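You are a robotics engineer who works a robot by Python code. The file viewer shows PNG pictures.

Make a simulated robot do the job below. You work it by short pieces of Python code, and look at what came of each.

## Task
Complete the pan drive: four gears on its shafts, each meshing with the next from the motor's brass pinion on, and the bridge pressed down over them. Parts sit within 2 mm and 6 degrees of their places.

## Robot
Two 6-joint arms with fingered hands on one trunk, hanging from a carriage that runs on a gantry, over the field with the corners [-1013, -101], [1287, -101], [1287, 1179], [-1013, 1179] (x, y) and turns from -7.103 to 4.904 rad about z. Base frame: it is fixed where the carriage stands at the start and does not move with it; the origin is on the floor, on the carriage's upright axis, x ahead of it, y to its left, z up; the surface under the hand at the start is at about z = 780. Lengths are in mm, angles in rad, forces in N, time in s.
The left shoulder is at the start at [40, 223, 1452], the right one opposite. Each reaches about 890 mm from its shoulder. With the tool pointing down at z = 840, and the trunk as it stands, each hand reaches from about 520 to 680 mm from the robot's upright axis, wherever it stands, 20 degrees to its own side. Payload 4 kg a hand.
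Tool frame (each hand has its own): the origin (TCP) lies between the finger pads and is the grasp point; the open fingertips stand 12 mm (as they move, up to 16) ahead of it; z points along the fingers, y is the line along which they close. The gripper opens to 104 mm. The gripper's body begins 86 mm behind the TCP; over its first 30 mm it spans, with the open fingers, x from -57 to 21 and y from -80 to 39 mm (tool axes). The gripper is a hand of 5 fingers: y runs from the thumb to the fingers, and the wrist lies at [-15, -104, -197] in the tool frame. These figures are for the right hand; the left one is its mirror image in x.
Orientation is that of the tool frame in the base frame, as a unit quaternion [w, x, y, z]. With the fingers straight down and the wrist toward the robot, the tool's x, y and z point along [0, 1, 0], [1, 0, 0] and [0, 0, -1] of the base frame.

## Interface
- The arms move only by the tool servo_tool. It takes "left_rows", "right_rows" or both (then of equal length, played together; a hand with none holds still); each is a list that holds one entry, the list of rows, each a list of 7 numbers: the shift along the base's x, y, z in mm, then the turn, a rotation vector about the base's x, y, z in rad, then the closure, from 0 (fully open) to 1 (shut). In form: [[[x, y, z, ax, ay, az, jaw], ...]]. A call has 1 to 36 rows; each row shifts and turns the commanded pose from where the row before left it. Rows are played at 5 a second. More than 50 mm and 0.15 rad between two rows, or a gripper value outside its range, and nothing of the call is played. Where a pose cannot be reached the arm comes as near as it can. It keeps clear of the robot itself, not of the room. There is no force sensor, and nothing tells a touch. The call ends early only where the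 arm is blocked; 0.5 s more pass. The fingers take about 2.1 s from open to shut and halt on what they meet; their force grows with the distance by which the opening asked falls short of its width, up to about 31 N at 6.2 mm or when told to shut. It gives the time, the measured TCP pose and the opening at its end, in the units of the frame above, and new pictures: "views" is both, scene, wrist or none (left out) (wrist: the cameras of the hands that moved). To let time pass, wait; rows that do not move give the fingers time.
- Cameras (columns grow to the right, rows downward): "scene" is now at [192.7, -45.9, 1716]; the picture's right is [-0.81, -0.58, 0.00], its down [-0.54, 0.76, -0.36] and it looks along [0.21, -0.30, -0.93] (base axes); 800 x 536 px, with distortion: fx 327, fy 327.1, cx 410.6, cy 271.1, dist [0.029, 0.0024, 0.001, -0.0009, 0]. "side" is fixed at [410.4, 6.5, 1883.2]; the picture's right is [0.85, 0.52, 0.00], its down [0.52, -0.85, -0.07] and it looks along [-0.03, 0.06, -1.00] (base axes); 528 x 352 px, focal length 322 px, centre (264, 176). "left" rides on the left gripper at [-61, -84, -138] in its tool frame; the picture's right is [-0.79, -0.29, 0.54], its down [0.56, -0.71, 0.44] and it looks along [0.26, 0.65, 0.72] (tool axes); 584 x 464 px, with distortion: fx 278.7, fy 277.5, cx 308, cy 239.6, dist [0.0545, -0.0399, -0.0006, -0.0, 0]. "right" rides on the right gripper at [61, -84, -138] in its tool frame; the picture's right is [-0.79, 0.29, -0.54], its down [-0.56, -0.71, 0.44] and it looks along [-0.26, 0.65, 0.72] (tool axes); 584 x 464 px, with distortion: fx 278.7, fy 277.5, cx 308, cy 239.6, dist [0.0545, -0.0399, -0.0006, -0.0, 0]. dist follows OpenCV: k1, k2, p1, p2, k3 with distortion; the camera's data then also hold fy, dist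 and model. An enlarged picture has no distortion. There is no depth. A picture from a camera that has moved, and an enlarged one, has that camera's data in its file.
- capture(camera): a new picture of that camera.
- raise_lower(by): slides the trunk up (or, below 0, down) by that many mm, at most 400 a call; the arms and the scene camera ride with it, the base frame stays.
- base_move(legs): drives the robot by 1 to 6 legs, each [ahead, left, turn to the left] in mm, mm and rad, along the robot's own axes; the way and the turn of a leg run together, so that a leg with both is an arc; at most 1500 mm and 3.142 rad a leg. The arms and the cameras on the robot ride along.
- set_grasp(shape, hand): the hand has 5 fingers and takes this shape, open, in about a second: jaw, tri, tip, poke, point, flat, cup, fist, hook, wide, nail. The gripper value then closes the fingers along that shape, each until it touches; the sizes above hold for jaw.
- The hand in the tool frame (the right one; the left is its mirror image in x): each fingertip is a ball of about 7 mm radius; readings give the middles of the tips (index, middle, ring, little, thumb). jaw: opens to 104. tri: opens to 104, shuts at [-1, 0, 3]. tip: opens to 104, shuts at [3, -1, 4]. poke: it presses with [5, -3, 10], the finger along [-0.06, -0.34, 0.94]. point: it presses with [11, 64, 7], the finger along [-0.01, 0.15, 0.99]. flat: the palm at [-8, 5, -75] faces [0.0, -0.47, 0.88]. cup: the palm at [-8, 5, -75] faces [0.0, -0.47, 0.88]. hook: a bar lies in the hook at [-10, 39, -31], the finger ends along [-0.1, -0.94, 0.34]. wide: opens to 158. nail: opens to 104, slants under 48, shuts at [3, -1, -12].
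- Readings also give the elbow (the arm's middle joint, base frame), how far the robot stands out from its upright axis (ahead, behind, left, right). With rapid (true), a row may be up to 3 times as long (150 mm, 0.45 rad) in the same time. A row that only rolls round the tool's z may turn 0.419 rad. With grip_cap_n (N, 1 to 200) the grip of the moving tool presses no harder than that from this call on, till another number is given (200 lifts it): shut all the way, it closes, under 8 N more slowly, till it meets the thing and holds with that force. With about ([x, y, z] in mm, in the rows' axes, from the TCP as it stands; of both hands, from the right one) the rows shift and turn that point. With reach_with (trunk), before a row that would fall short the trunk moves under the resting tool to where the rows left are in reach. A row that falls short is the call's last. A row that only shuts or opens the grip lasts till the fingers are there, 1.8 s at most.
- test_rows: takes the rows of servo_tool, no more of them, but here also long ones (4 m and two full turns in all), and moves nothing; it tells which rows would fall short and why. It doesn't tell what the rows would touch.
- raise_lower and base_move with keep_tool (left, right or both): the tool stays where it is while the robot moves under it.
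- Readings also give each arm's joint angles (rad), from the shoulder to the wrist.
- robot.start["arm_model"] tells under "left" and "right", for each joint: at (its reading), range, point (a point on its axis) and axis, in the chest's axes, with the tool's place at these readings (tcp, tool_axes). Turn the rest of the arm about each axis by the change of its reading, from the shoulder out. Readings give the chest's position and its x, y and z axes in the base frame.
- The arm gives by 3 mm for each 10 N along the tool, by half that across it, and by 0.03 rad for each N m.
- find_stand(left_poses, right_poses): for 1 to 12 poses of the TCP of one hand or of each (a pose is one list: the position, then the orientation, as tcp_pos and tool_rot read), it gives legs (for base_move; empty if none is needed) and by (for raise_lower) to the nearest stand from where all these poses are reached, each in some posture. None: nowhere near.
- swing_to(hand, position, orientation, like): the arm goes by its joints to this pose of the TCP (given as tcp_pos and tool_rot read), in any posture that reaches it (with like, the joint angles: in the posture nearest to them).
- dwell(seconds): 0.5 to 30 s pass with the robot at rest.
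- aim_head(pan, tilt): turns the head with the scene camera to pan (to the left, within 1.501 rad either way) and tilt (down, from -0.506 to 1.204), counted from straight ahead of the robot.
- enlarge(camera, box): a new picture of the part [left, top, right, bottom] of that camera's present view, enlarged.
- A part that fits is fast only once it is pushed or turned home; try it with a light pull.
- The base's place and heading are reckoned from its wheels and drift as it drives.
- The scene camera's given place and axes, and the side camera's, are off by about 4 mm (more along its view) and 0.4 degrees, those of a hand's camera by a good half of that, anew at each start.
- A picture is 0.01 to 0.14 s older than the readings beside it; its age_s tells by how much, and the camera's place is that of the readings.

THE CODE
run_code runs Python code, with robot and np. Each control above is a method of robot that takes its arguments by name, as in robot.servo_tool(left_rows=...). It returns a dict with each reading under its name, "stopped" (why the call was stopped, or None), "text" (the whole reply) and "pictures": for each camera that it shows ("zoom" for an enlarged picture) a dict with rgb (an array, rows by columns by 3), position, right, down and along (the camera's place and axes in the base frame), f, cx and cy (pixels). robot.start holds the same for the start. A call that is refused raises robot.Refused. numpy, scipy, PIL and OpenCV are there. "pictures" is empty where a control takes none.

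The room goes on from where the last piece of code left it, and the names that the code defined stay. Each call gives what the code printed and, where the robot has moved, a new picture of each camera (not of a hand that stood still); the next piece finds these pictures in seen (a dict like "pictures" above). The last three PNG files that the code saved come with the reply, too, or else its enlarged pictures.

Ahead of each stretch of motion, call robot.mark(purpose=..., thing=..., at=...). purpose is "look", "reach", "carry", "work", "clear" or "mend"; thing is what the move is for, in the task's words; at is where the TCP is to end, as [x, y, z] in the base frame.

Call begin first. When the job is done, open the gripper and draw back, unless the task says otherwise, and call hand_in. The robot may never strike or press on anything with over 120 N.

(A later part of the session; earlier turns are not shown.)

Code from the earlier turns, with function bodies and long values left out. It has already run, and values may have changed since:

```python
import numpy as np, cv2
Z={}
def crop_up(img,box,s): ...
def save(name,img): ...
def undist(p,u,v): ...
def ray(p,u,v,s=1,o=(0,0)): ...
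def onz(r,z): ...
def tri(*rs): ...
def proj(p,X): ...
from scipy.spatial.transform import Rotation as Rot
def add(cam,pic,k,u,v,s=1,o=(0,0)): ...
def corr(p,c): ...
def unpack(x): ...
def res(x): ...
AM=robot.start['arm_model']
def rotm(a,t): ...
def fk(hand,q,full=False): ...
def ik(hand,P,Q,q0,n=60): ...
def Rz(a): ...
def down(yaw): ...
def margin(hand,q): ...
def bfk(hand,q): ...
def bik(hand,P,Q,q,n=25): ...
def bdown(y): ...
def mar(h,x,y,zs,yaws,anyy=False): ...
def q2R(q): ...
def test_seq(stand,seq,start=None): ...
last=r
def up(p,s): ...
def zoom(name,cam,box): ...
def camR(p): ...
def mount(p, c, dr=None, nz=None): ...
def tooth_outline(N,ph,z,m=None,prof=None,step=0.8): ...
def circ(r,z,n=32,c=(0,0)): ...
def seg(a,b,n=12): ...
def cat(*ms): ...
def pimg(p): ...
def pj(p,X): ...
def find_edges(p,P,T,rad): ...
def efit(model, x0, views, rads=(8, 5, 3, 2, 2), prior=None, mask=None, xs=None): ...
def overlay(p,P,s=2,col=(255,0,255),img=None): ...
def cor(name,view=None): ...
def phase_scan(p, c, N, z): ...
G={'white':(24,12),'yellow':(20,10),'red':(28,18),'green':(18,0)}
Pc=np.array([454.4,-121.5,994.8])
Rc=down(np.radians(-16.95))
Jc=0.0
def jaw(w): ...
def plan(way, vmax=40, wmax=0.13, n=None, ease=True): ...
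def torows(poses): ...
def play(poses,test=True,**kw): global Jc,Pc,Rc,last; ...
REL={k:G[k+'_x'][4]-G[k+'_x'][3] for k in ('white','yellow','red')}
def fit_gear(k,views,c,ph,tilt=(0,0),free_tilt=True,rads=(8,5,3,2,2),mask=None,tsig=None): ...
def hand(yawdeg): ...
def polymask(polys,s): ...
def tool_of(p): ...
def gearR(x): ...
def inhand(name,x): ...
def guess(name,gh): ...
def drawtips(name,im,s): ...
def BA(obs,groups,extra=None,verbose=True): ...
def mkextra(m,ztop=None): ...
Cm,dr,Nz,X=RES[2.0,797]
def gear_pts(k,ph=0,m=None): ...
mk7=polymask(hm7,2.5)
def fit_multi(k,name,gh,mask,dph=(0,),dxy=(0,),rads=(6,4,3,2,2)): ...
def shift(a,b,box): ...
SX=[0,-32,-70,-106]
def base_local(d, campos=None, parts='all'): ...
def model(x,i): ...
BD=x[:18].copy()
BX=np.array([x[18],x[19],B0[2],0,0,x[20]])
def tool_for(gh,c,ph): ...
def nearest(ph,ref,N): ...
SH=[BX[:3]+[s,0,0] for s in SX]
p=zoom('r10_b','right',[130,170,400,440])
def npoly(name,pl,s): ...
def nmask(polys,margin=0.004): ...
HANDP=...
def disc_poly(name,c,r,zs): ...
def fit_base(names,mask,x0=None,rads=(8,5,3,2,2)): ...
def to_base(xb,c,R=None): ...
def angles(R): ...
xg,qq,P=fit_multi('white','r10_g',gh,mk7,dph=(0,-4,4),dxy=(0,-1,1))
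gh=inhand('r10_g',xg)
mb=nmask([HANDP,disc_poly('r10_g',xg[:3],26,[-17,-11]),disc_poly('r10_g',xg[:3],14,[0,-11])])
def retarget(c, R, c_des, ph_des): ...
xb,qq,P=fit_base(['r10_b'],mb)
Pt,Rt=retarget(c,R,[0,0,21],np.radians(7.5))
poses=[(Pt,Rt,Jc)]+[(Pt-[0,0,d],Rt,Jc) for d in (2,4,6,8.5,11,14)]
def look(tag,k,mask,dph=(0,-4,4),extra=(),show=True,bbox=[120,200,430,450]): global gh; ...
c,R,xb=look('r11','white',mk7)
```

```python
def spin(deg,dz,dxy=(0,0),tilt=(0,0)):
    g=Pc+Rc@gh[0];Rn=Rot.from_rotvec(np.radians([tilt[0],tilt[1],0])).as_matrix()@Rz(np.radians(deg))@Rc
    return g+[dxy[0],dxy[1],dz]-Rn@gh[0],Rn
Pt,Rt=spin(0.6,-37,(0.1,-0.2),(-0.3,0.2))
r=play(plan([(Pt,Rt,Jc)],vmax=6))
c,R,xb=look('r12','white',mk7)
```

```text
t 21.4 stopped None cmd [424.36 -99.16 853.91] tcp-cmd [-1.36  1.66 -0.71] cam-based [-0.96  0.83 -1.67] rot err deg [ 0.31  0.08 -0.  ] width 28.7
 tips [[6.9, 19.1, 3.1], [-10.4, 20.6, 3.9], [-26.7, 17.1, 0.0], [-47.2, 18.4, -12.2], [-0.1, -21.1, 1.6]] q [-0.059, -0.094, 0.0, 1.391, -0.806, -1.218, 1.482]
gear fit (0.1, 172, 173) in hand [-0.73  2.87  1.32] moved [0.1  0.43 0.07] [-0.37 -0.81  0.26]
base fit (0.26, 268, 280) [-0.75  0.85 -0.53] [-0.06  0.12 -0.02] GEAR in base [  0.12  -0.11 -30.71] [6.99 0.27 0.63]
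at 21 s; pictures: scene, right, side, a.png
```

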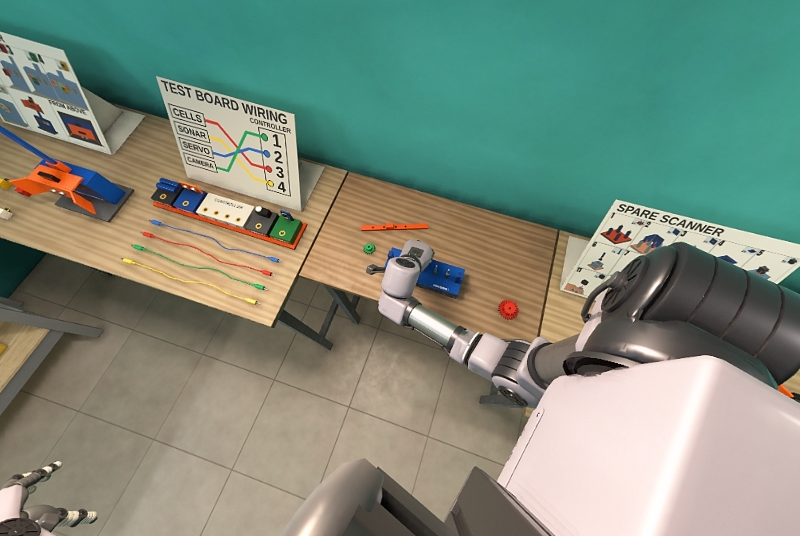

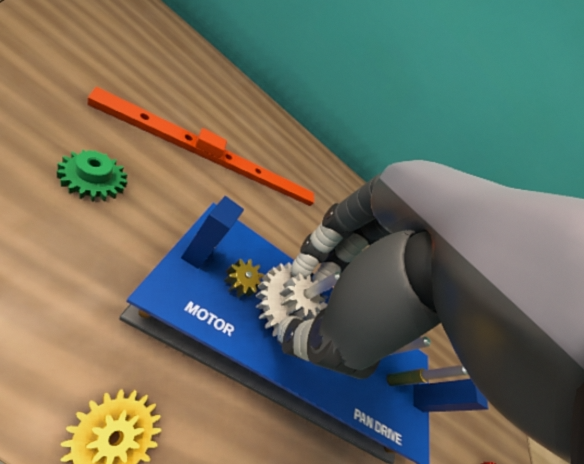

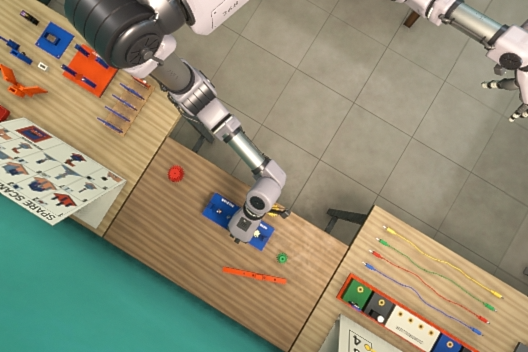

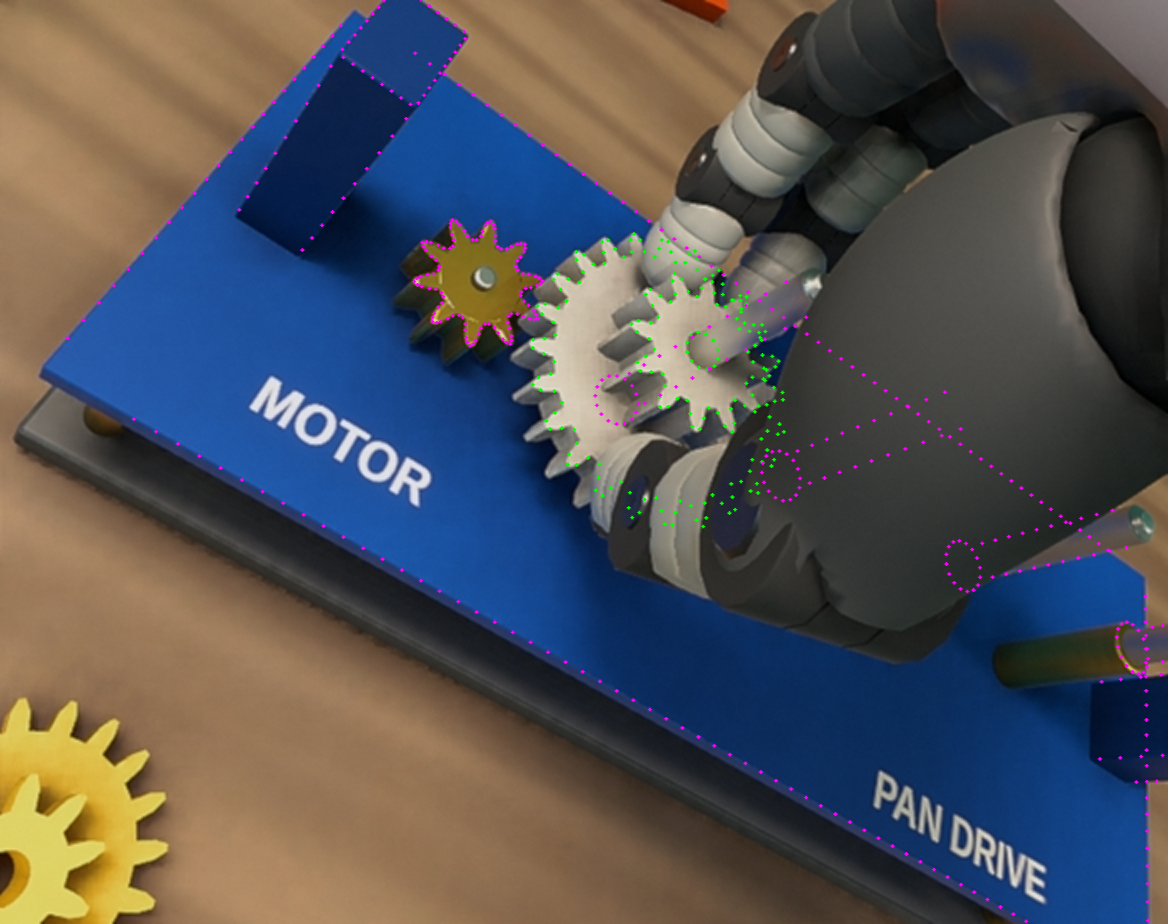

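```python
Pt,Rt=spin(0.4,-11.0,(0,-0.2))
r=play(plan([(Pt,Rt,Jc)],vmax=3))
c,R,xb=look('r13','white',mk7,bbox=[120,180,430,440])
p=zoom('r13_m','right',[225,235,305,300]);save('b.png',up(p,1.5))
```

```text
t 22.8 stopped None cmd [424.34 -99.36 842.91] tcp-cmd [-0.94  1.26  0.89] cam-based [-1.2   2.59  0.13] rot err deg [-0.02 -0.02  0.18] width 28.8
 tips [[6.9, 19.1, 3.1], [-10.4, 20.6, 3.9], [-26.7, 17.1, 0.0], [-47.2, 18.4, -12.2], [-0.4, -21.0, 1.8]] q [-0.058, -0.091, 0.0, 1.354, -0.82, -1.183, 1.508]
gear fit (0.1, 168, 169) in hand [-0.92  2.51  1.14] moved [-0.2  -0.36 -0.18] [-0.13 -0.18 -0.56]
base fit (0.26, 253, 262) [-0.53  1.46 -0.13] [-0.23 -0.07 -0.09] GEAR in base [  0.27   0.06 -39.66] [ 8.05 -0.22  0.65]
at 23 s; pictures: scene, right, side, a.png, b.png
```

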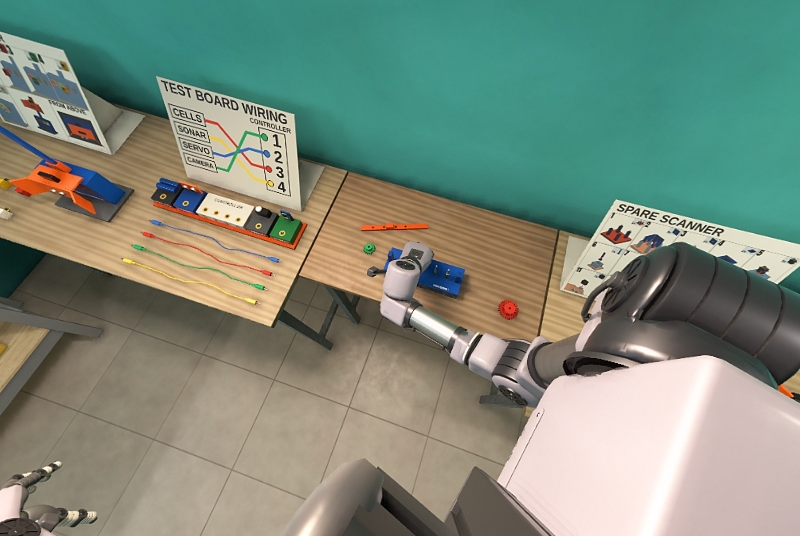

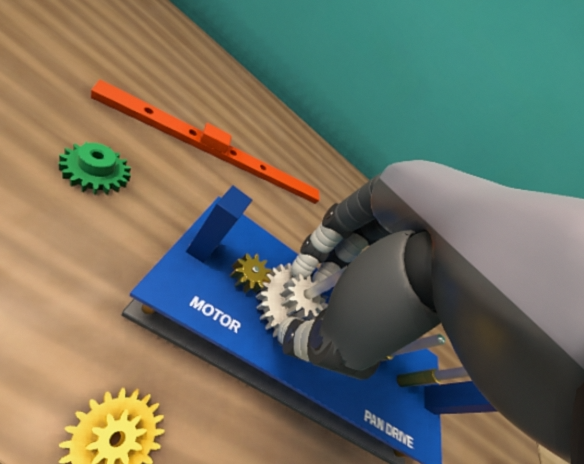

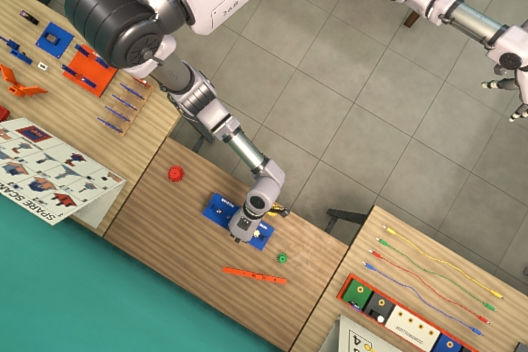

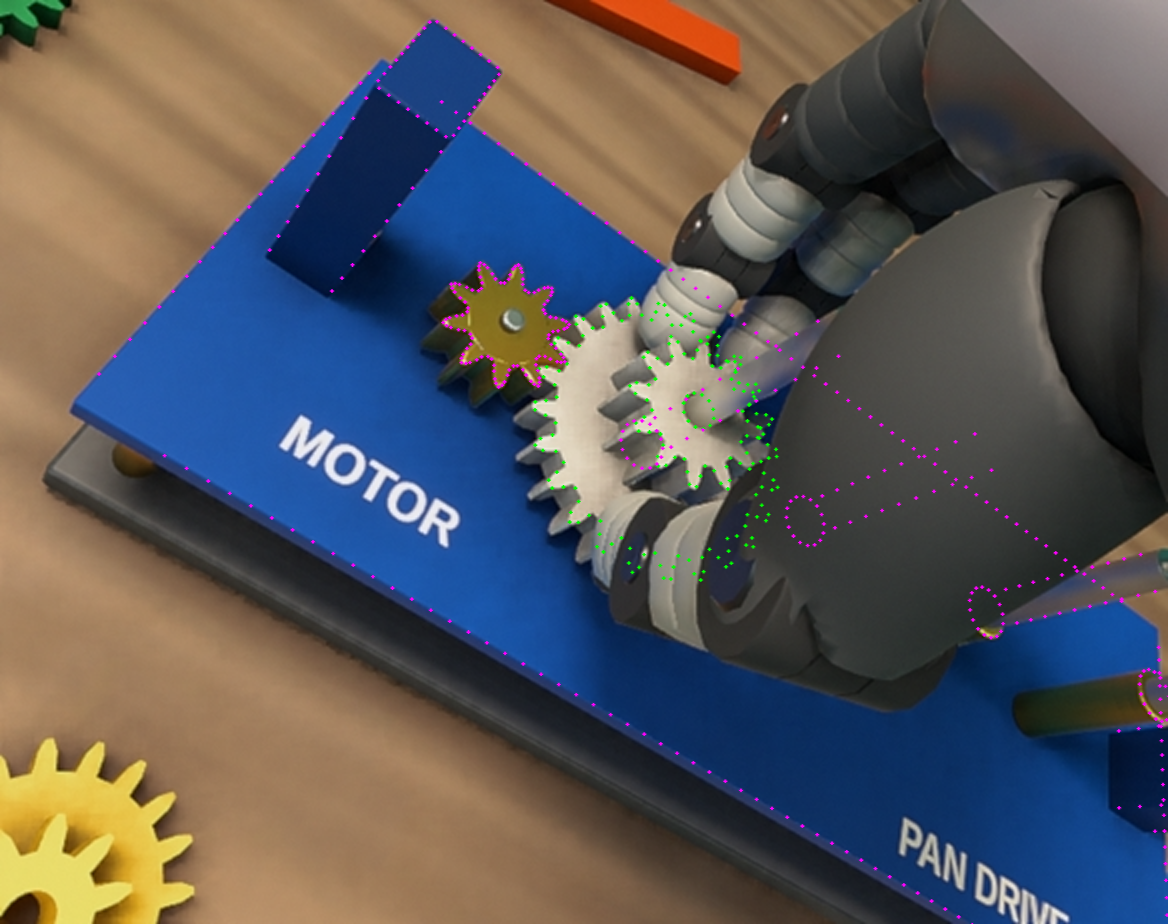

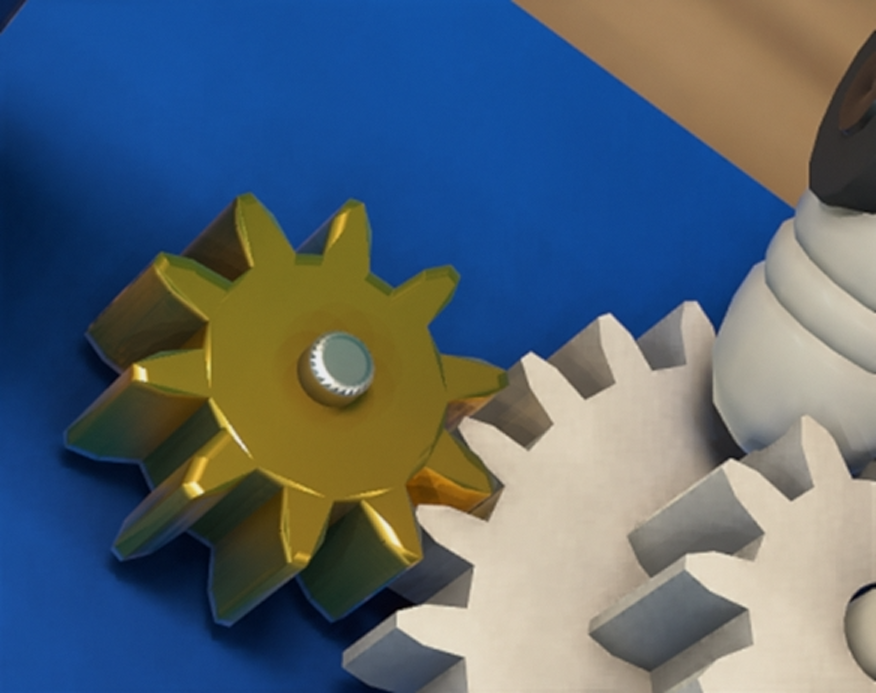

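```python
q=cor('r13_m');xg=np.r_[guess('r13_g',gh)[0],guess('r13_g',gh)[1],guess('r13_g',gh)[2]]
for top,bot in (((403,612),(345,658)),((605,316),(560,355))):
    a=onz(ray(q,*top,1.5),xg[2]-11);print(tri(ray(q,*bot,1.5),(a,np.array([0,0,1.])))[0]-a)
q=cor('r10_b');Pt_,Rt_=tool_of(Z['r10_b'])
def onx(uv,xx,s=2.5):
    o,d=ray(q,*uv,s);o=Rt_.T@(o-Pt_);d=Rt_.T@d;return o+d*(xx-o[0])/d[0]
for n,uv,xx in (('tip',(882,405),7.6),('DIP screw',(910,297),16),('DIP back',(900,278),15),('PIP screw',(1015,178),18),('PIP back',(1010,140),17),('thumb IP',(838,718),8),('thumb MP',(945,745),10)): print(n,onx(uv,xx))
xy,qq,P=fit_gear('yellow',[cor('r10_yellow')],X['yellow'],G['yellow_x'][3],rads=(8,6,4,3,2,2));print(xy[:3],np.degrees(xy[3:]),qq)
xy2,qq,P=fit_gear('yellow',[cor('r2_yellow','right2')],X['yellow'],G['yellow_x'][3],rads=(8,6,4,3,2,2));print(xy2[:3],np.degrees(xy2[3:]),qq)
print(np.degrees(REL['yellow']),np.degrees(REL['white']),np.degrees(REL['red']))
for yaw in (-90,-110,-125,-140,-155):
    P_=Rz(0.297)@(np.array([466,-10,798])-[140.3,336.6,1451.2]);qq_,e=ik('right',P_,down(np.radians(yaw)+0.297),last['right_joint angles'],200);print(yaw,qq_,round(e,2),margin('right',qq_))
```

```text
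[-0.08  0.04 -7.49]
[-0.07  0.03 -5.82]
tip [ 7.6  25.11  9.16]
DIP screw [16.   32.01 -7.48]
DIP back [15.   44.    3.44]
PIP screw [ 18.    36.54 -34.05]
PIP back [ 17.    53.7  -24.86]
thumb IP [  8.   -32.81 -16.13]
thumb MP [ 10.   -42.07 -44.34]
[465.81  -9.28 796.71] [-7.3   0.17 -0.02] (0.1, 317, 318)
[466.19  -9.78 795.99] [-7.35  0.11  0.1 ] (0.09, 356, 356)
9.004212428864461 7.389696429934089 7.862383992849132
-90 [ 0.04 -0.25  0.    1.07 -1.   -1.12  1.73] 0.0 0.15499402554985248
-110 [ 0.15 -0.25  0.    0.93 -0.93 -1.33  2.03] 0.0 0.14880660667420303
-125 [ 0.25 -0.24  0.    0.81 -0.83 -1.46  2.25] 0.03 0.15664764511421117
-140 [ 0.35 -0.23  0.    0.69 -0.69 -1.55  2.47] 0.01 0.17400310687129258
-155 [ 0.45 -0.2   0.    0.57 -0.52 -1.61  2.69] 0.01 0.19958952788495699
at 23 s; pictures: none, as the robot has not moved
```

```python
GH=18.0
robot.mark(purpose='clear',thing='white gear',at=[424,-99,905])
P0_=Pc.copy()
poses=[(Pc+[0,0,0.5],Rc,jaw(38))]
r=play(poses+[(P0_+[0,0,d],Rc,jaw(38)) for d in (4,14,30,46,60)])
zoom('r14_g','right',[200,250,330,380])
xw,qq,P=fit_gear('white',[cor('r14_g')],SH[0]+[0,0,-40],np.radians(8),rads=(10,8,6,4,3,2,2),mask=nmask([HANDP]));print(xw[:3]-SH[0],np.degrees(xw[3:]),qq)
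zoom('r14_b','right',[110,220,440,464])
xb,qb,Pb=fit_base(['r14_b'],nmask([HANDP,disc_poly('r14_b',xw[:3],27,[-18,0])]));c,R=to_base(xb,xw[:3],gearR(xw));print(qb,c,angles(R))
save('a.png',overlay(cor('r14_g'),P,2))
```

```text
t 25.0 stopped None cmd [424.34 -99.36 902.91] tcp-cmd [-1.14  0.16 -0.81] cam-based [-2.2   0.59 -0.87] rot err deg [-0.02 -0.02  0.18] width 37.0
 tips [[7.7, 26.0, 3.7], [-9.9, 26.1, 4.6], [-28.2, 26.5, -0.1], [-48.6, 26.6, -11.9], [0.0, -26.8, 2.6]] q [-0.08, -0.11, 0.0, 1.574, -0.792, -1.321, 1.358]
[ -0.95   1.49 -39.05] [ 6.92 -0.03  0.05] (0.11, 338, 350)
(0.22, 340, 364) [  0.16   0.44 -39.35] [ 7.08  0.05 -0.08]
at 25 s; pictures: scene, right, side, a.png
```

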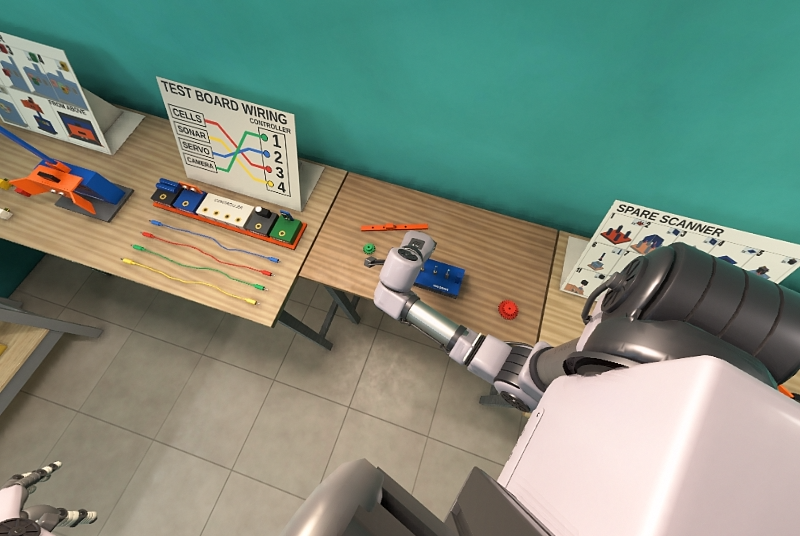

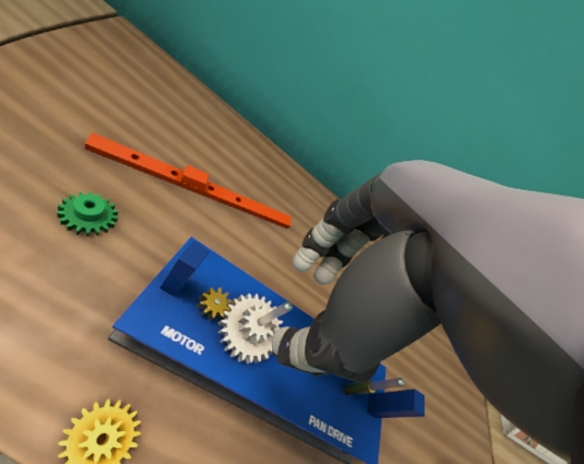

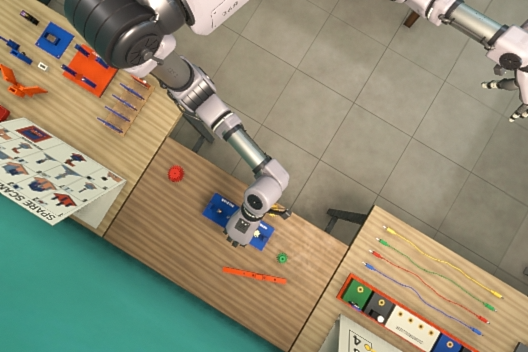

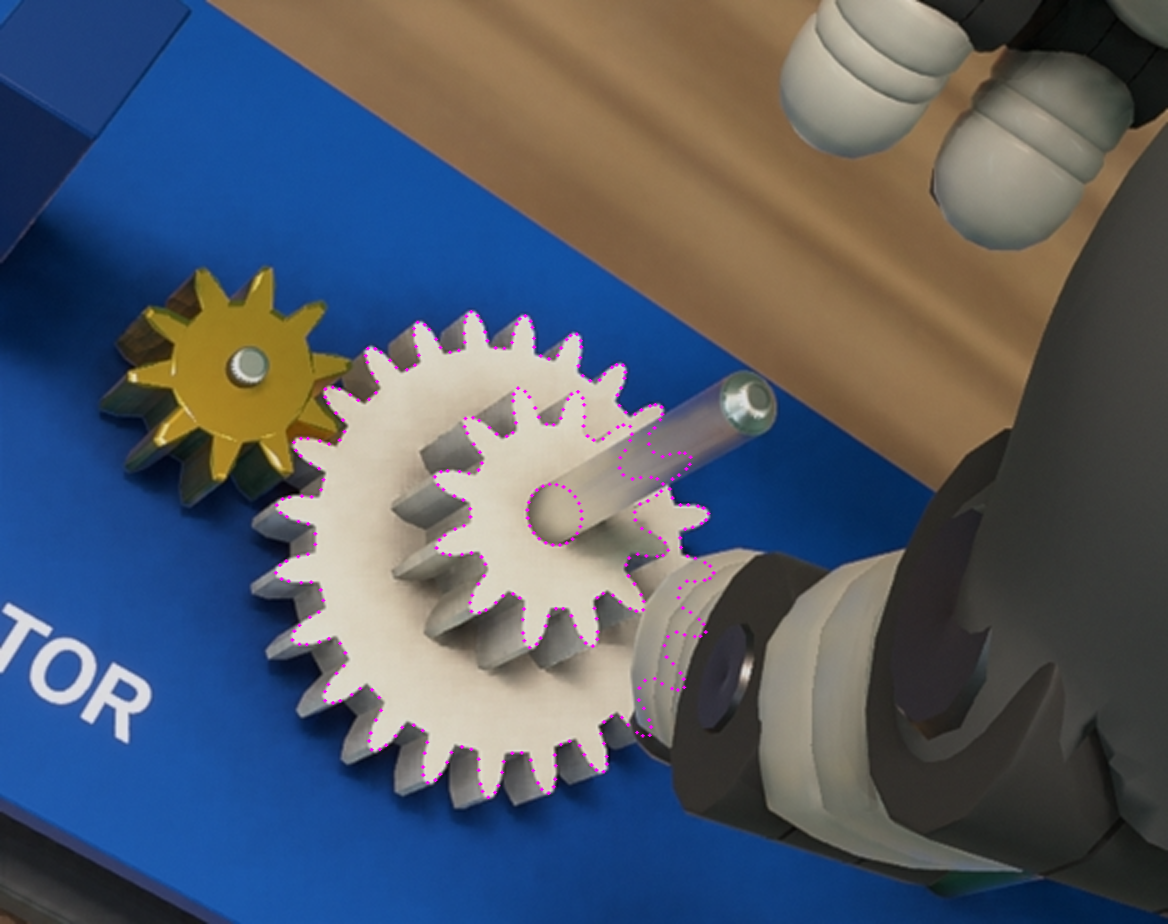

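```python
PH={'white':np.radians(7.08)};TOP={'white':-39.8}
Ry=hand(-89.0);cy=np.array([466.0,-9.6,796.9])
GOFF=np.array([-0.8,1.2,2.0])  # wanted place of the gear's top centre in the tool frame
Py=cy-Ry@GOFF+[0.8,0,0.3]
robot.mark(purpose='reach',thing='yellow gear',at=Py.tolist())
r=play(plan([([450,-45,902],Ry,jaw(36)),([466,-10,868],Ry,jaw(35)),(Py+[0,0,16],Ry,jaw(35))],vmax=26))
zoom('r15_g','right',[230,230,380,370])
HANDO=npoly('r6_white',[(625,290),(660,180),(700,50),(1460,-400),(2500,0),(2500,1300),(510,1300),(465,980),(470,870),(530,800),(620,780),(700,810),(780,790),(810,730),(900,665),(960,480),(860,480),(800,420),(790,340),(700,365),(650,345)],2.5)
xy,qq,P=fit_gear('yellow',[cor('r15_g')],cy,np.radians(-7.3),rads=(12,10,8,6,4,3,2,2),mask=nmask([HANDO]));print(xy[:3],np.degrees(xy[3:]),qq,inhand('r15_g',xy)[0])
save('a.png',overlay(cor('r15_g'),P,2))
```

```text
TEST: right hand would fall short: row 3, 4, 5, 6 (row 3: the arm would meet the robot's body; short by 13.0 mm and 0.0 rad; another posture of the arm reaches the last pose; with reach_with the robot looks for a place from which the rows are in reach)
right fingertips at the last pose, as now bent (base frame): [[475.0, -34.0, 811.0], [457.0, -35.0, 811.0], [439.0, -35.0, 815.0], [418.0, -36.0, 827.0], [466.0, 18.0, 811.0]]
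[466.   -9.6 796.9] [-7.3  0.   0. ] (0.0, 2, 2) [ 48.36 -93.52  99.84]
at 25 s; pictures: scene, side, a.png
```

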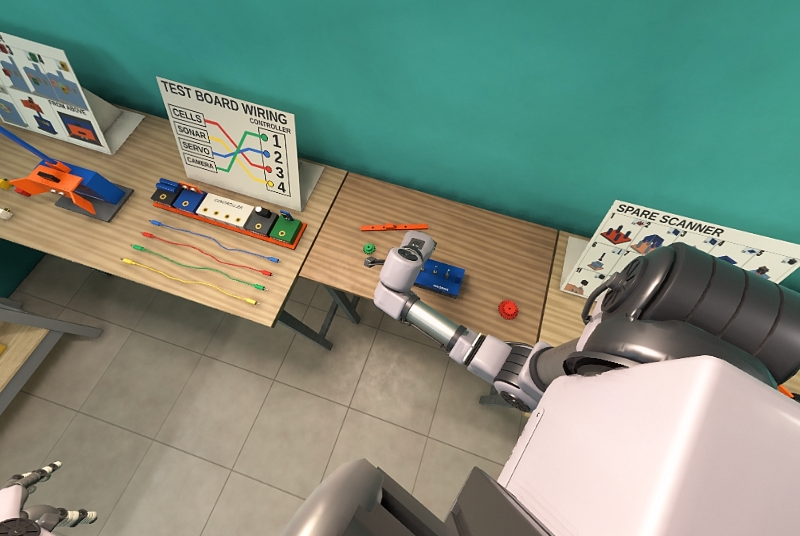

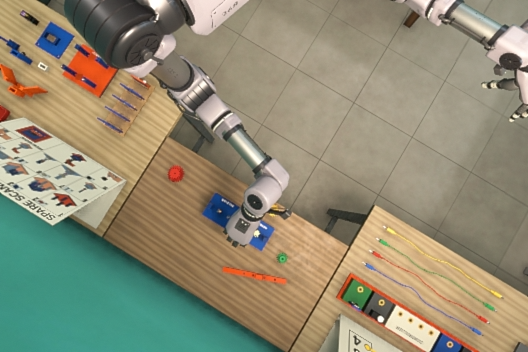

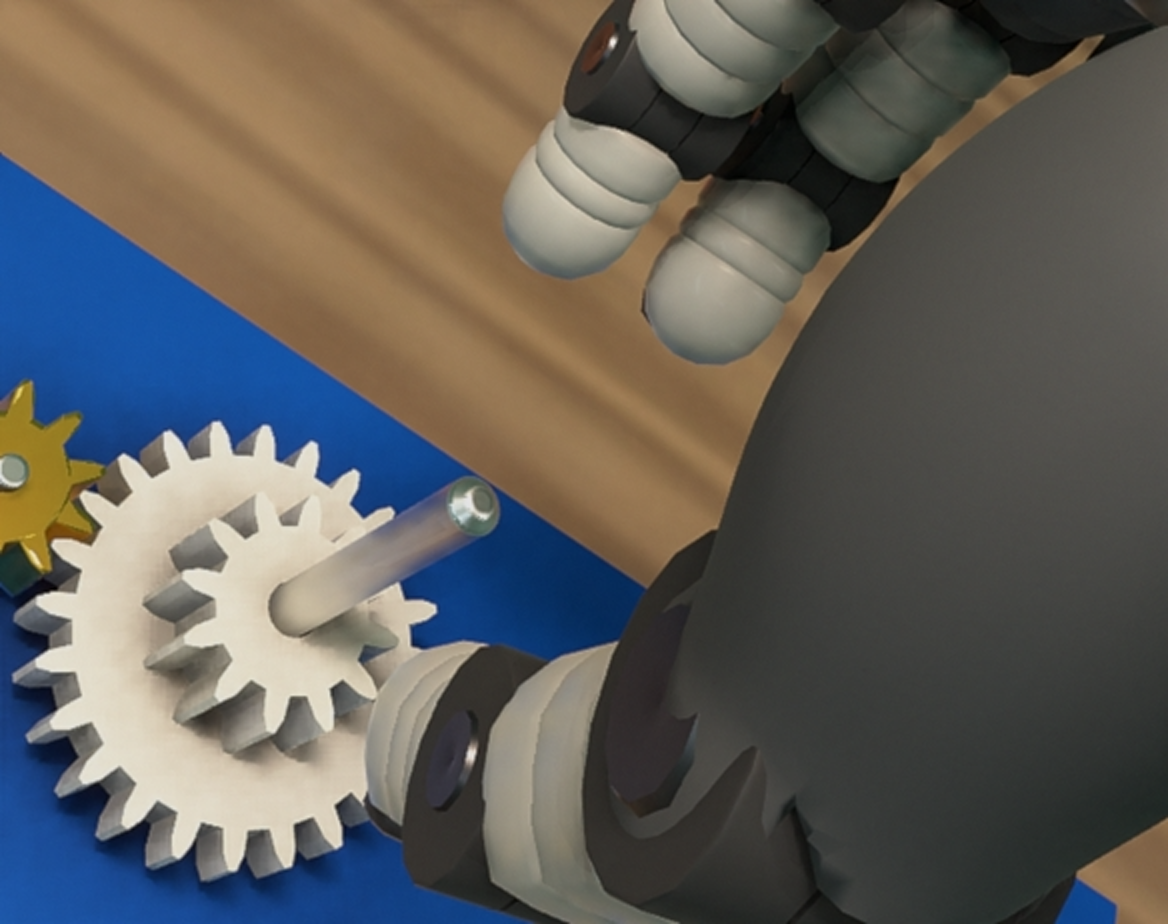

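```python
ST=np.array([140.3,336.6,-0.297])
def test_from(new,seq):
    # new stand (x,y,h); poses are mapped into the present stand
    A=Rz(ST[2]-new[2]);P,R=Pc,Rc;rows=[]
    for (x,y,z,w) in seq:
        p=A@np.array([x-new[0],y-new[1],z])+[ST[0],ST[1],0];r_=A@hand(w)
        rows.append([*map(float,p-P),*map(float,Rot.from_matrix(r_@R.T).as_rotvec()),0.65]);P,R=p,r_
    return robot.test_rows(right_rows=[rows])['text'].split('\n')[0][:230]
seqA=[(466,-10,900,-89),(466,-10,850,-89),(466,-10,798,-89),(466,-10,900,-89),(391,-101,912,-81),(391,-101,850,-81),(391,-101,912,-81),(118,-77,880,-90),(118,-77,798,-90),(118,-77,900,-90),(353,-101,912,-85),(353,-101,860,-85),(353,-101,912,-85),(576,-131,900,-90),(576,-131,797,-90),(576,-131,912,-90),(317,-101,912,-90),(317,-101,868,-90),(317,-101,912,-90)]
seqB=[(540,-223,900,-70),(540,-223,793,-70),(540,-223,900,-70),(460,-180,925,10),(372,-101,925,90),(372,-101,880,90),(372,-101,925,90)]
for new in ((140.3,336.6,-17),(160,375,-17),(170,395,-17),(182,427,-17),(160,370,-13),(170,380,-14)):
    n=np.array([new[0],new[1],np.radians(new[2])]);print(new,'|',test_from(n,seqA),'|',test_from(n,seqB))
    qs=[]
    for (x,y,z,w) in ((466,-10,850,-89),(118,-77,798,-90),(576,-131,797,-90),(540,-223,793,-70),(372,-101,880,90)):
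        P_=Rz(-n[2])@(np.array([x,y,z])-[n[0],n[1],1451.2]);q_,e=ik('right',P_,down(np.radians(w)-n[2]),AM['right']['at'],300);qs.append(q_[[1,3,5]].round(2).tolist())
    print('    ',qs)
```

```text
(140.3, 336.6, -17) | right hand would fall short: row 1, 2, 3, 4, 5 (row 1: the arm would meet the robot's body; short by 62.0 mm and 0.017 rad; another posture of the arm reaches the last pose; with reach_with the robot looks for a place from which t | every row is in reach
     [[-0.29, 1.31, -1.21], [0.12, 1.62, -0.84], [-0.06, 0.16, -0.87], [0.12, 0.47, -0.62], [0.45, 1.5, -1.76]]
(160, 375, -17) | right hand would fall short: row 1, 2, 4 (row 1: the arm would meet the robot's body; short by 17.0 mm and 0.0 rad; another posture of the arm reaches the last pose; with reach_with the robot looks for a place from which the rows  | every row is in reach
     [[-0.2, 1.37, -1.21], [0.24, 1.6, -0.81], [0.0, 0.3, -0.86], [0.18, 0.41, -0.56], [0.54, 1.43, -1.74]]
(170, 395, -17) | every row is in reach | every row is in reach
     [[-0.15, 1.39, -1.21], [0.3, 1.58, -0.79], [0.04, 0.32, -0.85], [0.22, 0.34, -0.5], [0.58, 1.38, -1.73]]
(182, 427, -17) | every row is in reach | right hand would fall short: row 2 (row 2: the arm is stretched; short by 4.0 mm and 0.0 rad; another posture of the arm reaches the last pose; with reach_with the robot looks for a place from which the rows are in reach)
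     [[-0.08, 1.41, -1.21], [0.39, 1.53, -0.75], [0.09, 0.25, -0.78], [0.27, 0.05, -0.33], [0.62, 1.27, -1.73]]
(160, 370, -13) | every row is in reach | every row is in reach
     [[-0.16, 1.42, -1.25], [0.24, 1.59, -0.81], [0.04, 0.52, -0.95], [0.23, 0.6, -0.64], [0.64, 1.5, -1.64]]
(170, 380, -14) | every row is in reach | every row is in reach
     [[-0.15, 1.44, -1.24], [0.27, 1.58, -0.79], [0.05, 0.53, -0.94], [0.24, 0.58, -0.62], [0.64, 1.48, -1.65]]
at 25 s; pictures: scene, side
```

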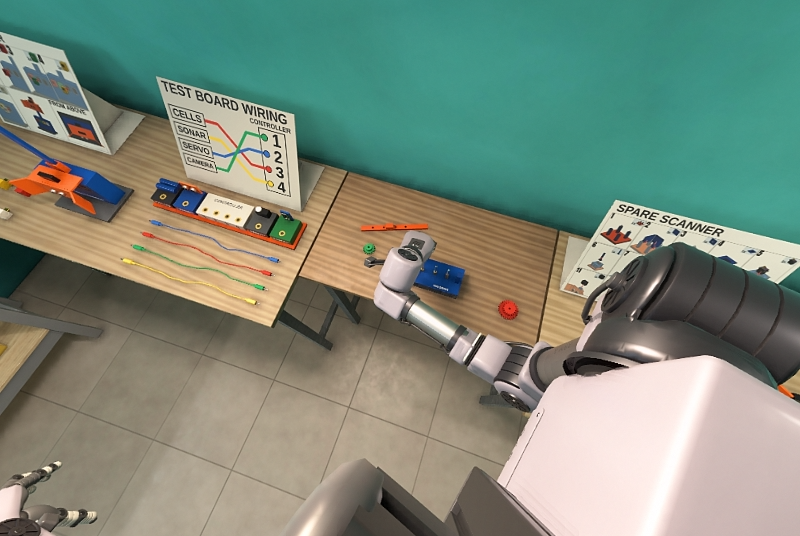

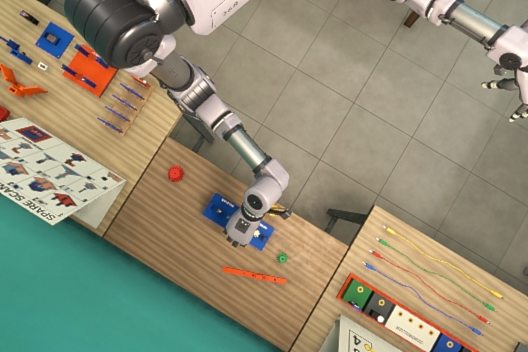

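```python
robot.mark(purpose='reach',thing='yellow gear',at=Py.tolist())
prev=last
r=robot.base_move(legs=[[15.7,54.6,0.0524]]);last=r
print({k:r[k] for k in ('t','stopped','right_tcp_pos','right_tool_rot','robot x, y, heading','chest position','chest axes','right_joint angles')});print({k:prev[k] for k in ('right_tcp_pos','robot x, y, heading','chest position','chest axes','right_joint angles')})
zoom('r16_b','right',[150,150,440,400]);zoom('r16_y','right',[170,290,300,400])
save('a.png',up(Z['r16_b'],2))
print(tool_of(Z['r16_b'])[0])
```

```text
{'t': 26.2, 'stopped': None, 'right_tcp_pos': [474.5, -35.3, 901.7], 'right_tool_rot': [0.025, 0.999, 0.04, -0.009], 'robot x, y, heading': [167.8, 390.0, -0.24], 'chest position': [168.2, 384.9, 1451.7], 'chest axes': [[0.9707, -0.2405, 0.0], [0.2405, 0.9707, 0.0004], [-0.0001, -0.0004, 1.0]], 'right_joint angles': [-0.079, -0.11, 0.0, 1.571, -0.794, -1.321, 1.358]}
{'right_tcp_pos': [423.2, -99.2, 902.1], 'robot x, y, heading': [140.4, 336.8, -0.297], 'chest position': [139.7, 336.6, 1451.2], 'chest axes': [[0.9568, -0.2909, 0.0001], [0.2909, 0.9568, 0.0], [0.0, 0.0001, 1.0]], 'right_joint angles': [-0.08, -0.11, 0.0, 1.574, -0.792, -1.321, 1.358]}
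[474.43 -34.9  902.45]
at 26 s; pictures: scene, right, left, side, a.png
```

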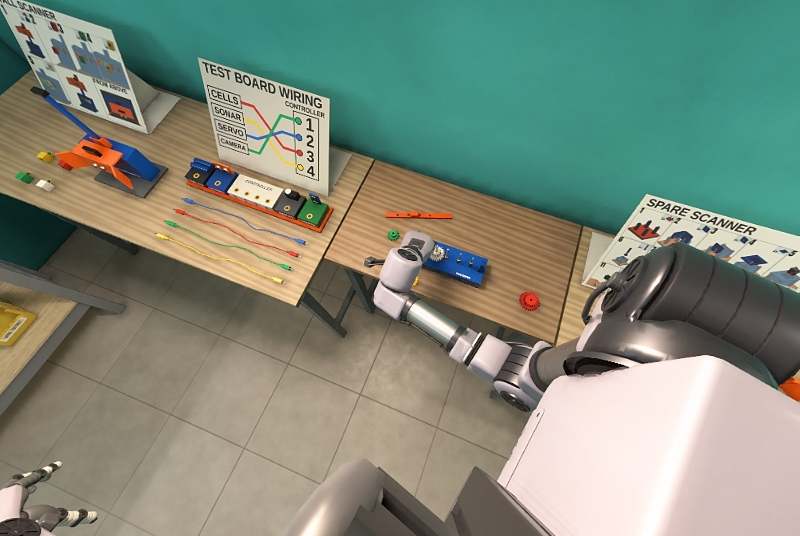

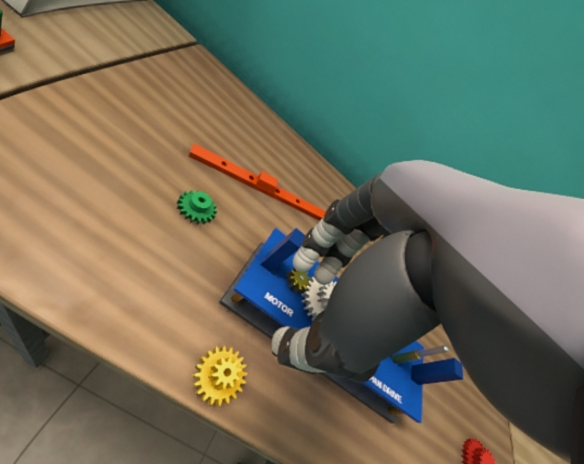

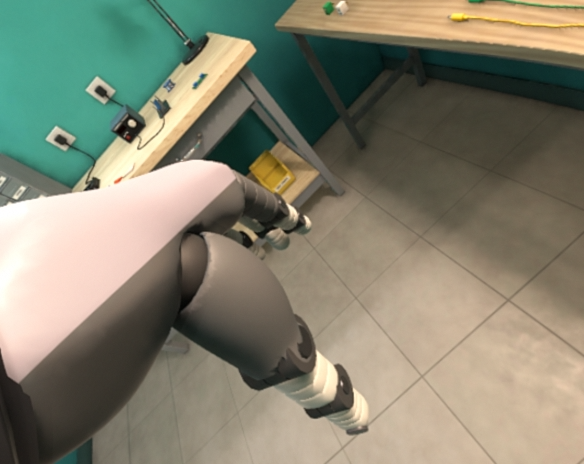

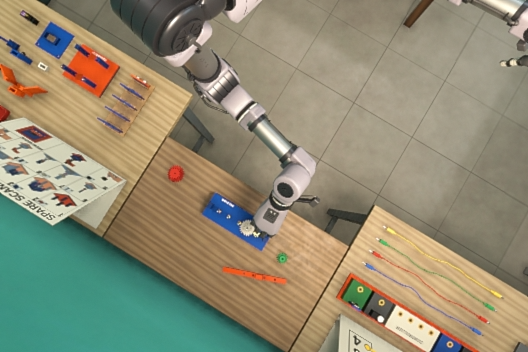

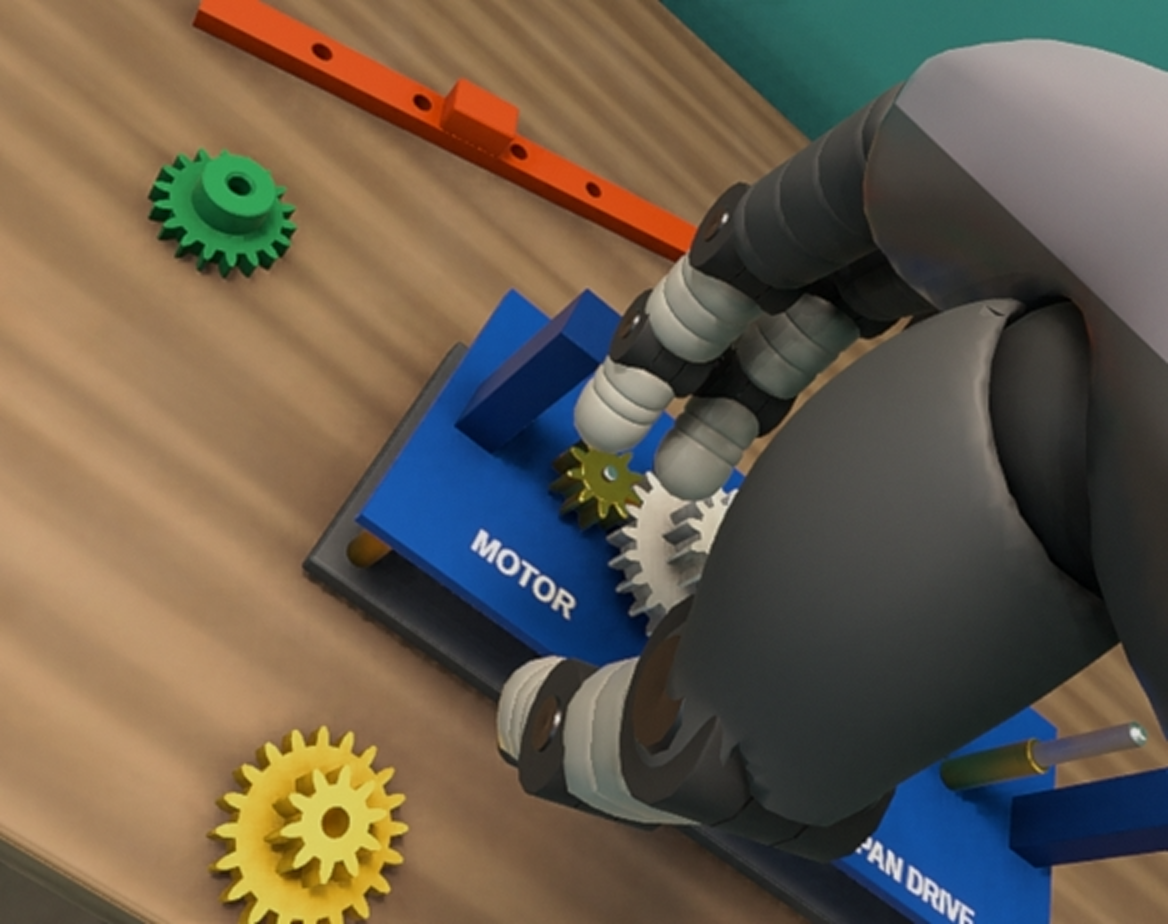

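```python
h0=np.arctan2(-0.2908,0.9568);h1=np.arctan2(-0.2405,0.9707)
Pn=Rz(h1-h0)@(Pc-[140.0,336.6,0])+[168.2,384.9,0];Rn=Rz(h1-h0)@Rc
print(Pn,np.degrees(Rot.from_matrix(q2R(last['right_tool_rot'])@Rn.T).as_rotvec()),np.degrees(Rot.from_matrix(tool_of(Z['r16_b'])[1]@Rn.T).as_rotvec()))
Pc,Rc=Pn,Rn;ST=np.array([168.2,384.9,h1])
xy,qq,P=fit_gear('yellow',[cor('r16_y')],cy,np.radians(-7.3),rads=(12,10,8,6,4,3,2,2),mask=nmask([HANDO]));print(xy[:3],np.degrees(xy[3:]),qq)
xb,qb,Pb=fit_base(['r16_b'],nmask([HANDP,HANDO,disc_poly('r16_b',SH[0]+[0,0,-40],27,[-18,0])]));print(qb,xb[:3]-BX[:3],np.degrees(xb[3:]))
off=Pc-tool_of(Z['r16_b'])[0];print('cmd - cam based',off)
```

```text
[474.89 -35.63 902.91] [-0.11 -0.07  0.17] [-0.19  0.    0.  ]
[465.93  -8.5  797.49] [-7.41  0.02  0.04] (0.07, 331, 331)
(0.26, 129, 134) [-0.43  1.52  1.31] [ 0.06 -0.    0.12]
cmd - cam based [ 0.46 -0.73  0.46]
at 26 s; pictures: none, as the robot has not moved
```

```python
cy=np.array([466.3,-9.1,797.6]);Py=cy-Ry@GOFF+[0.3,0,0]
r=play(plan([([468,-12,872],Ry,jaw(35)),(Py+[0,0,40],Ry,jaw(35)),(Py+[0,0,14],Ry,jaw(35))],vmax=22))
zoom('r17_g','right',[230,230,380,370])
xy,qq,P=fit_gear('yellow',[cor('r17_g')],cy,np.radians(-7.3),rads=(12,10,8,6,4,3,2,2),mask=nmask([HANDO]));print(xy[:3],np.degrees(xy[3:]),qq,inhand('r17_g',xy)[0])
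save('a.png',overlay(cor('r17_g'),P,2))
```

```text
t 27.9 stopped None cmd [467.38  -7.82 813.56] tcp-cmd [ 0.92 -1.28 -1.56] cam-based [-0.02  1.4  -1.24] rot err deg [-0.18  0.02  0.37] width 34.8
 tips [[7.6, 25.3, 4.3], [-9.7, 24.9, 3.3], [-27.6, 25.6, 1.0], [-48.9, 25.9, -12.3], [0.4, -26.3, 2.8]] q [-0.065, -0.133, 0.0, 1.25, -0.887, -1.14, 1.658]
[466.79  -7.84 796.69] [-7.39  0.05 -0.03] (0.09, 292, 296) [-0.75  0.29 15.94]
at 28 s; pictures: scene, right, side, a.png
```

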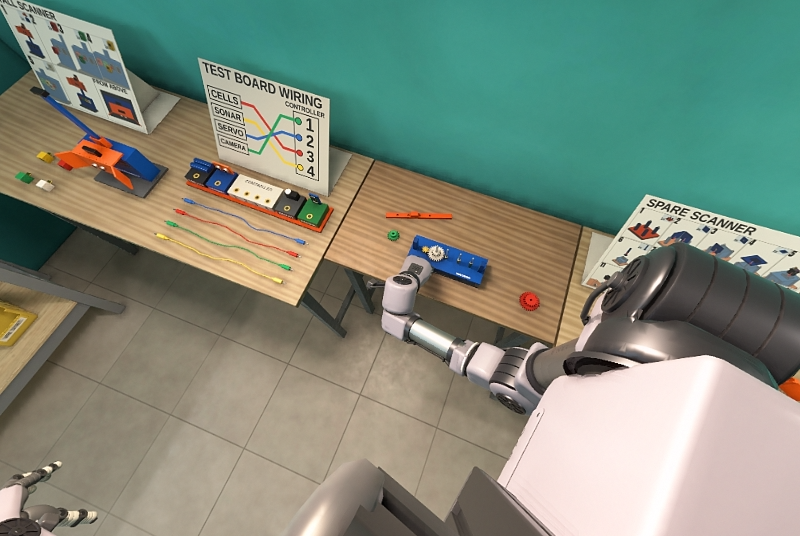

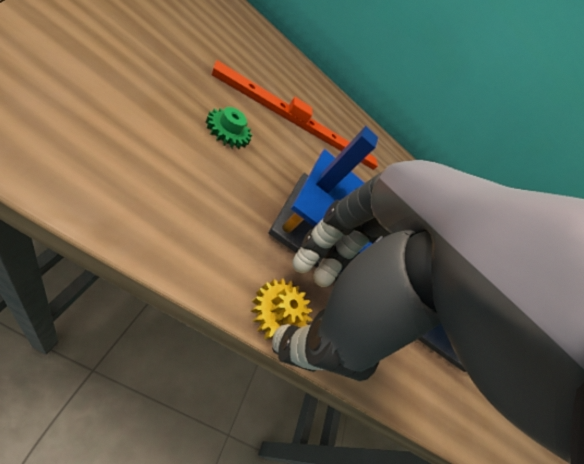

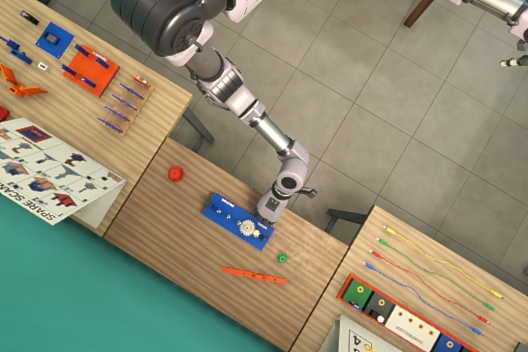

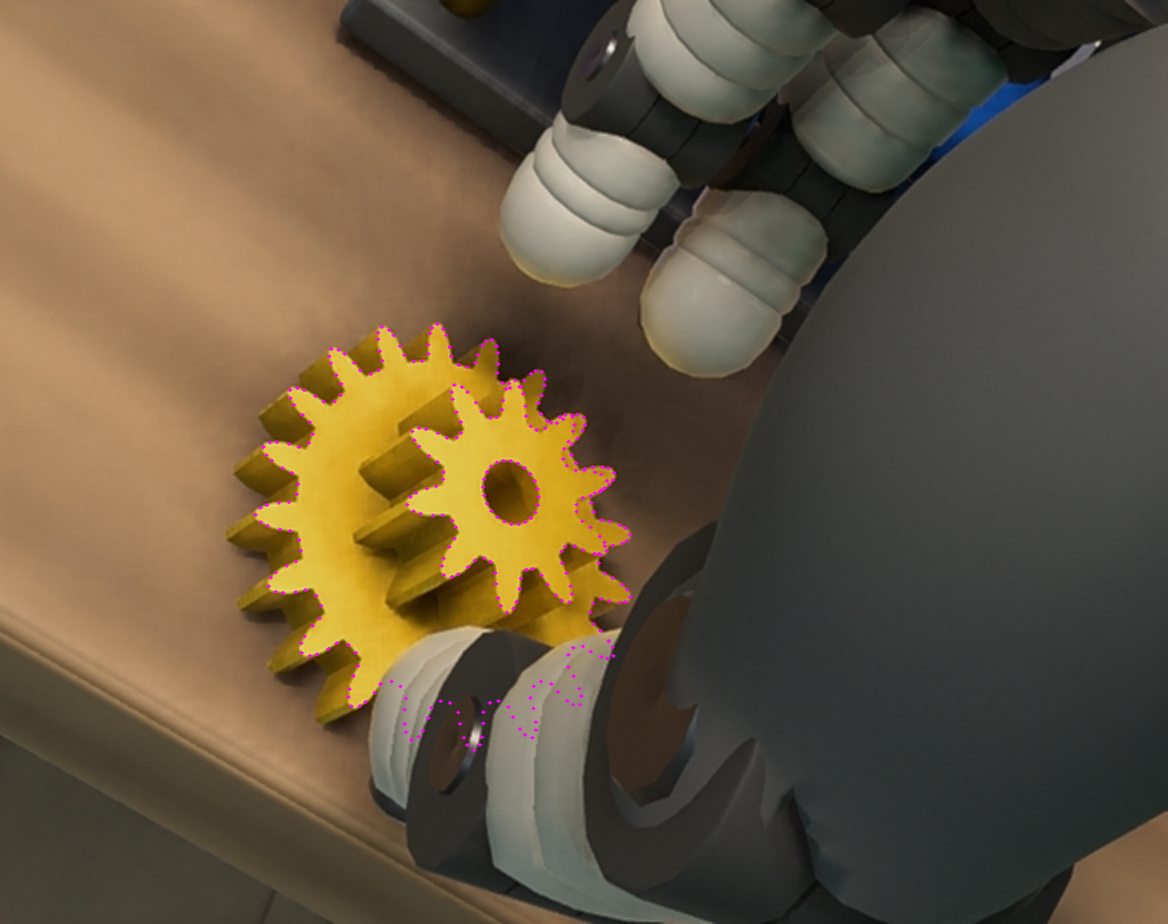

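```python
gh=inhand('r17_g',xy)
Pg=Pc+Rc@(gh[0]-GOFF)
poses=plan([(Pg,Rc,jaw(32))],vmax=6)
r=play(poses+[(Pg,Rc,jaw(32)),(Pg,Rc,jaw(15))],grip_cap_n=10)
zoom('r18_g','right',[230,230,380,370])
HG1=[(610,370),(640,250),(700,50),(1460,0),(1460,1155),(760,1155),(740,1050),(520,1000),(500,800),(540,720),(640,680),(750,705),(820,680),(900,590),(830,550),(775,490),(770,420),(690,420),(630,405)]
mkg=polymask([HG1],2.5)
xg,qq,P=fit_multi('yellow','r18_g',(GOFF,gh[1]),mkg,dph=(0,-4,4),dxy=(0,-1,1));gh=inhand('r18_g',xg)
print(xg[:3],np.degrees(xg[3:]),qq,gh[0])
save('a.png',drawtips('r18_g',overlay(cor('r18_g'),P,2.5),2.5))
```

```text
t 30.1 stopped None cmd [467.42  -7.4  799.6 ] tcp-cmd [ 1.08 -0.1  -1.3 ] cam-based [-0.87  1.18 -0.68] rot err deg [-0.18  0.02  0.37] width 20.7
 tips [[7.2, 17.6, 3.5], [-10.3, 17.5, 2.6], [-26.5, 11.9, 0.0], [-45.7, 13.7, -12.6], [-0.4, -17.1, 3.4]] q [-0.052, -0.126, 0.0, 1.187, -0.899, -1.107, 1.702]
[466.11  -8.7  797.42] [-7.55  0.41  0.22] (0.09, 178, 178) [-0.49  2.01  1.82]
at 30 s; pictures: scene, right, side, a.png
```

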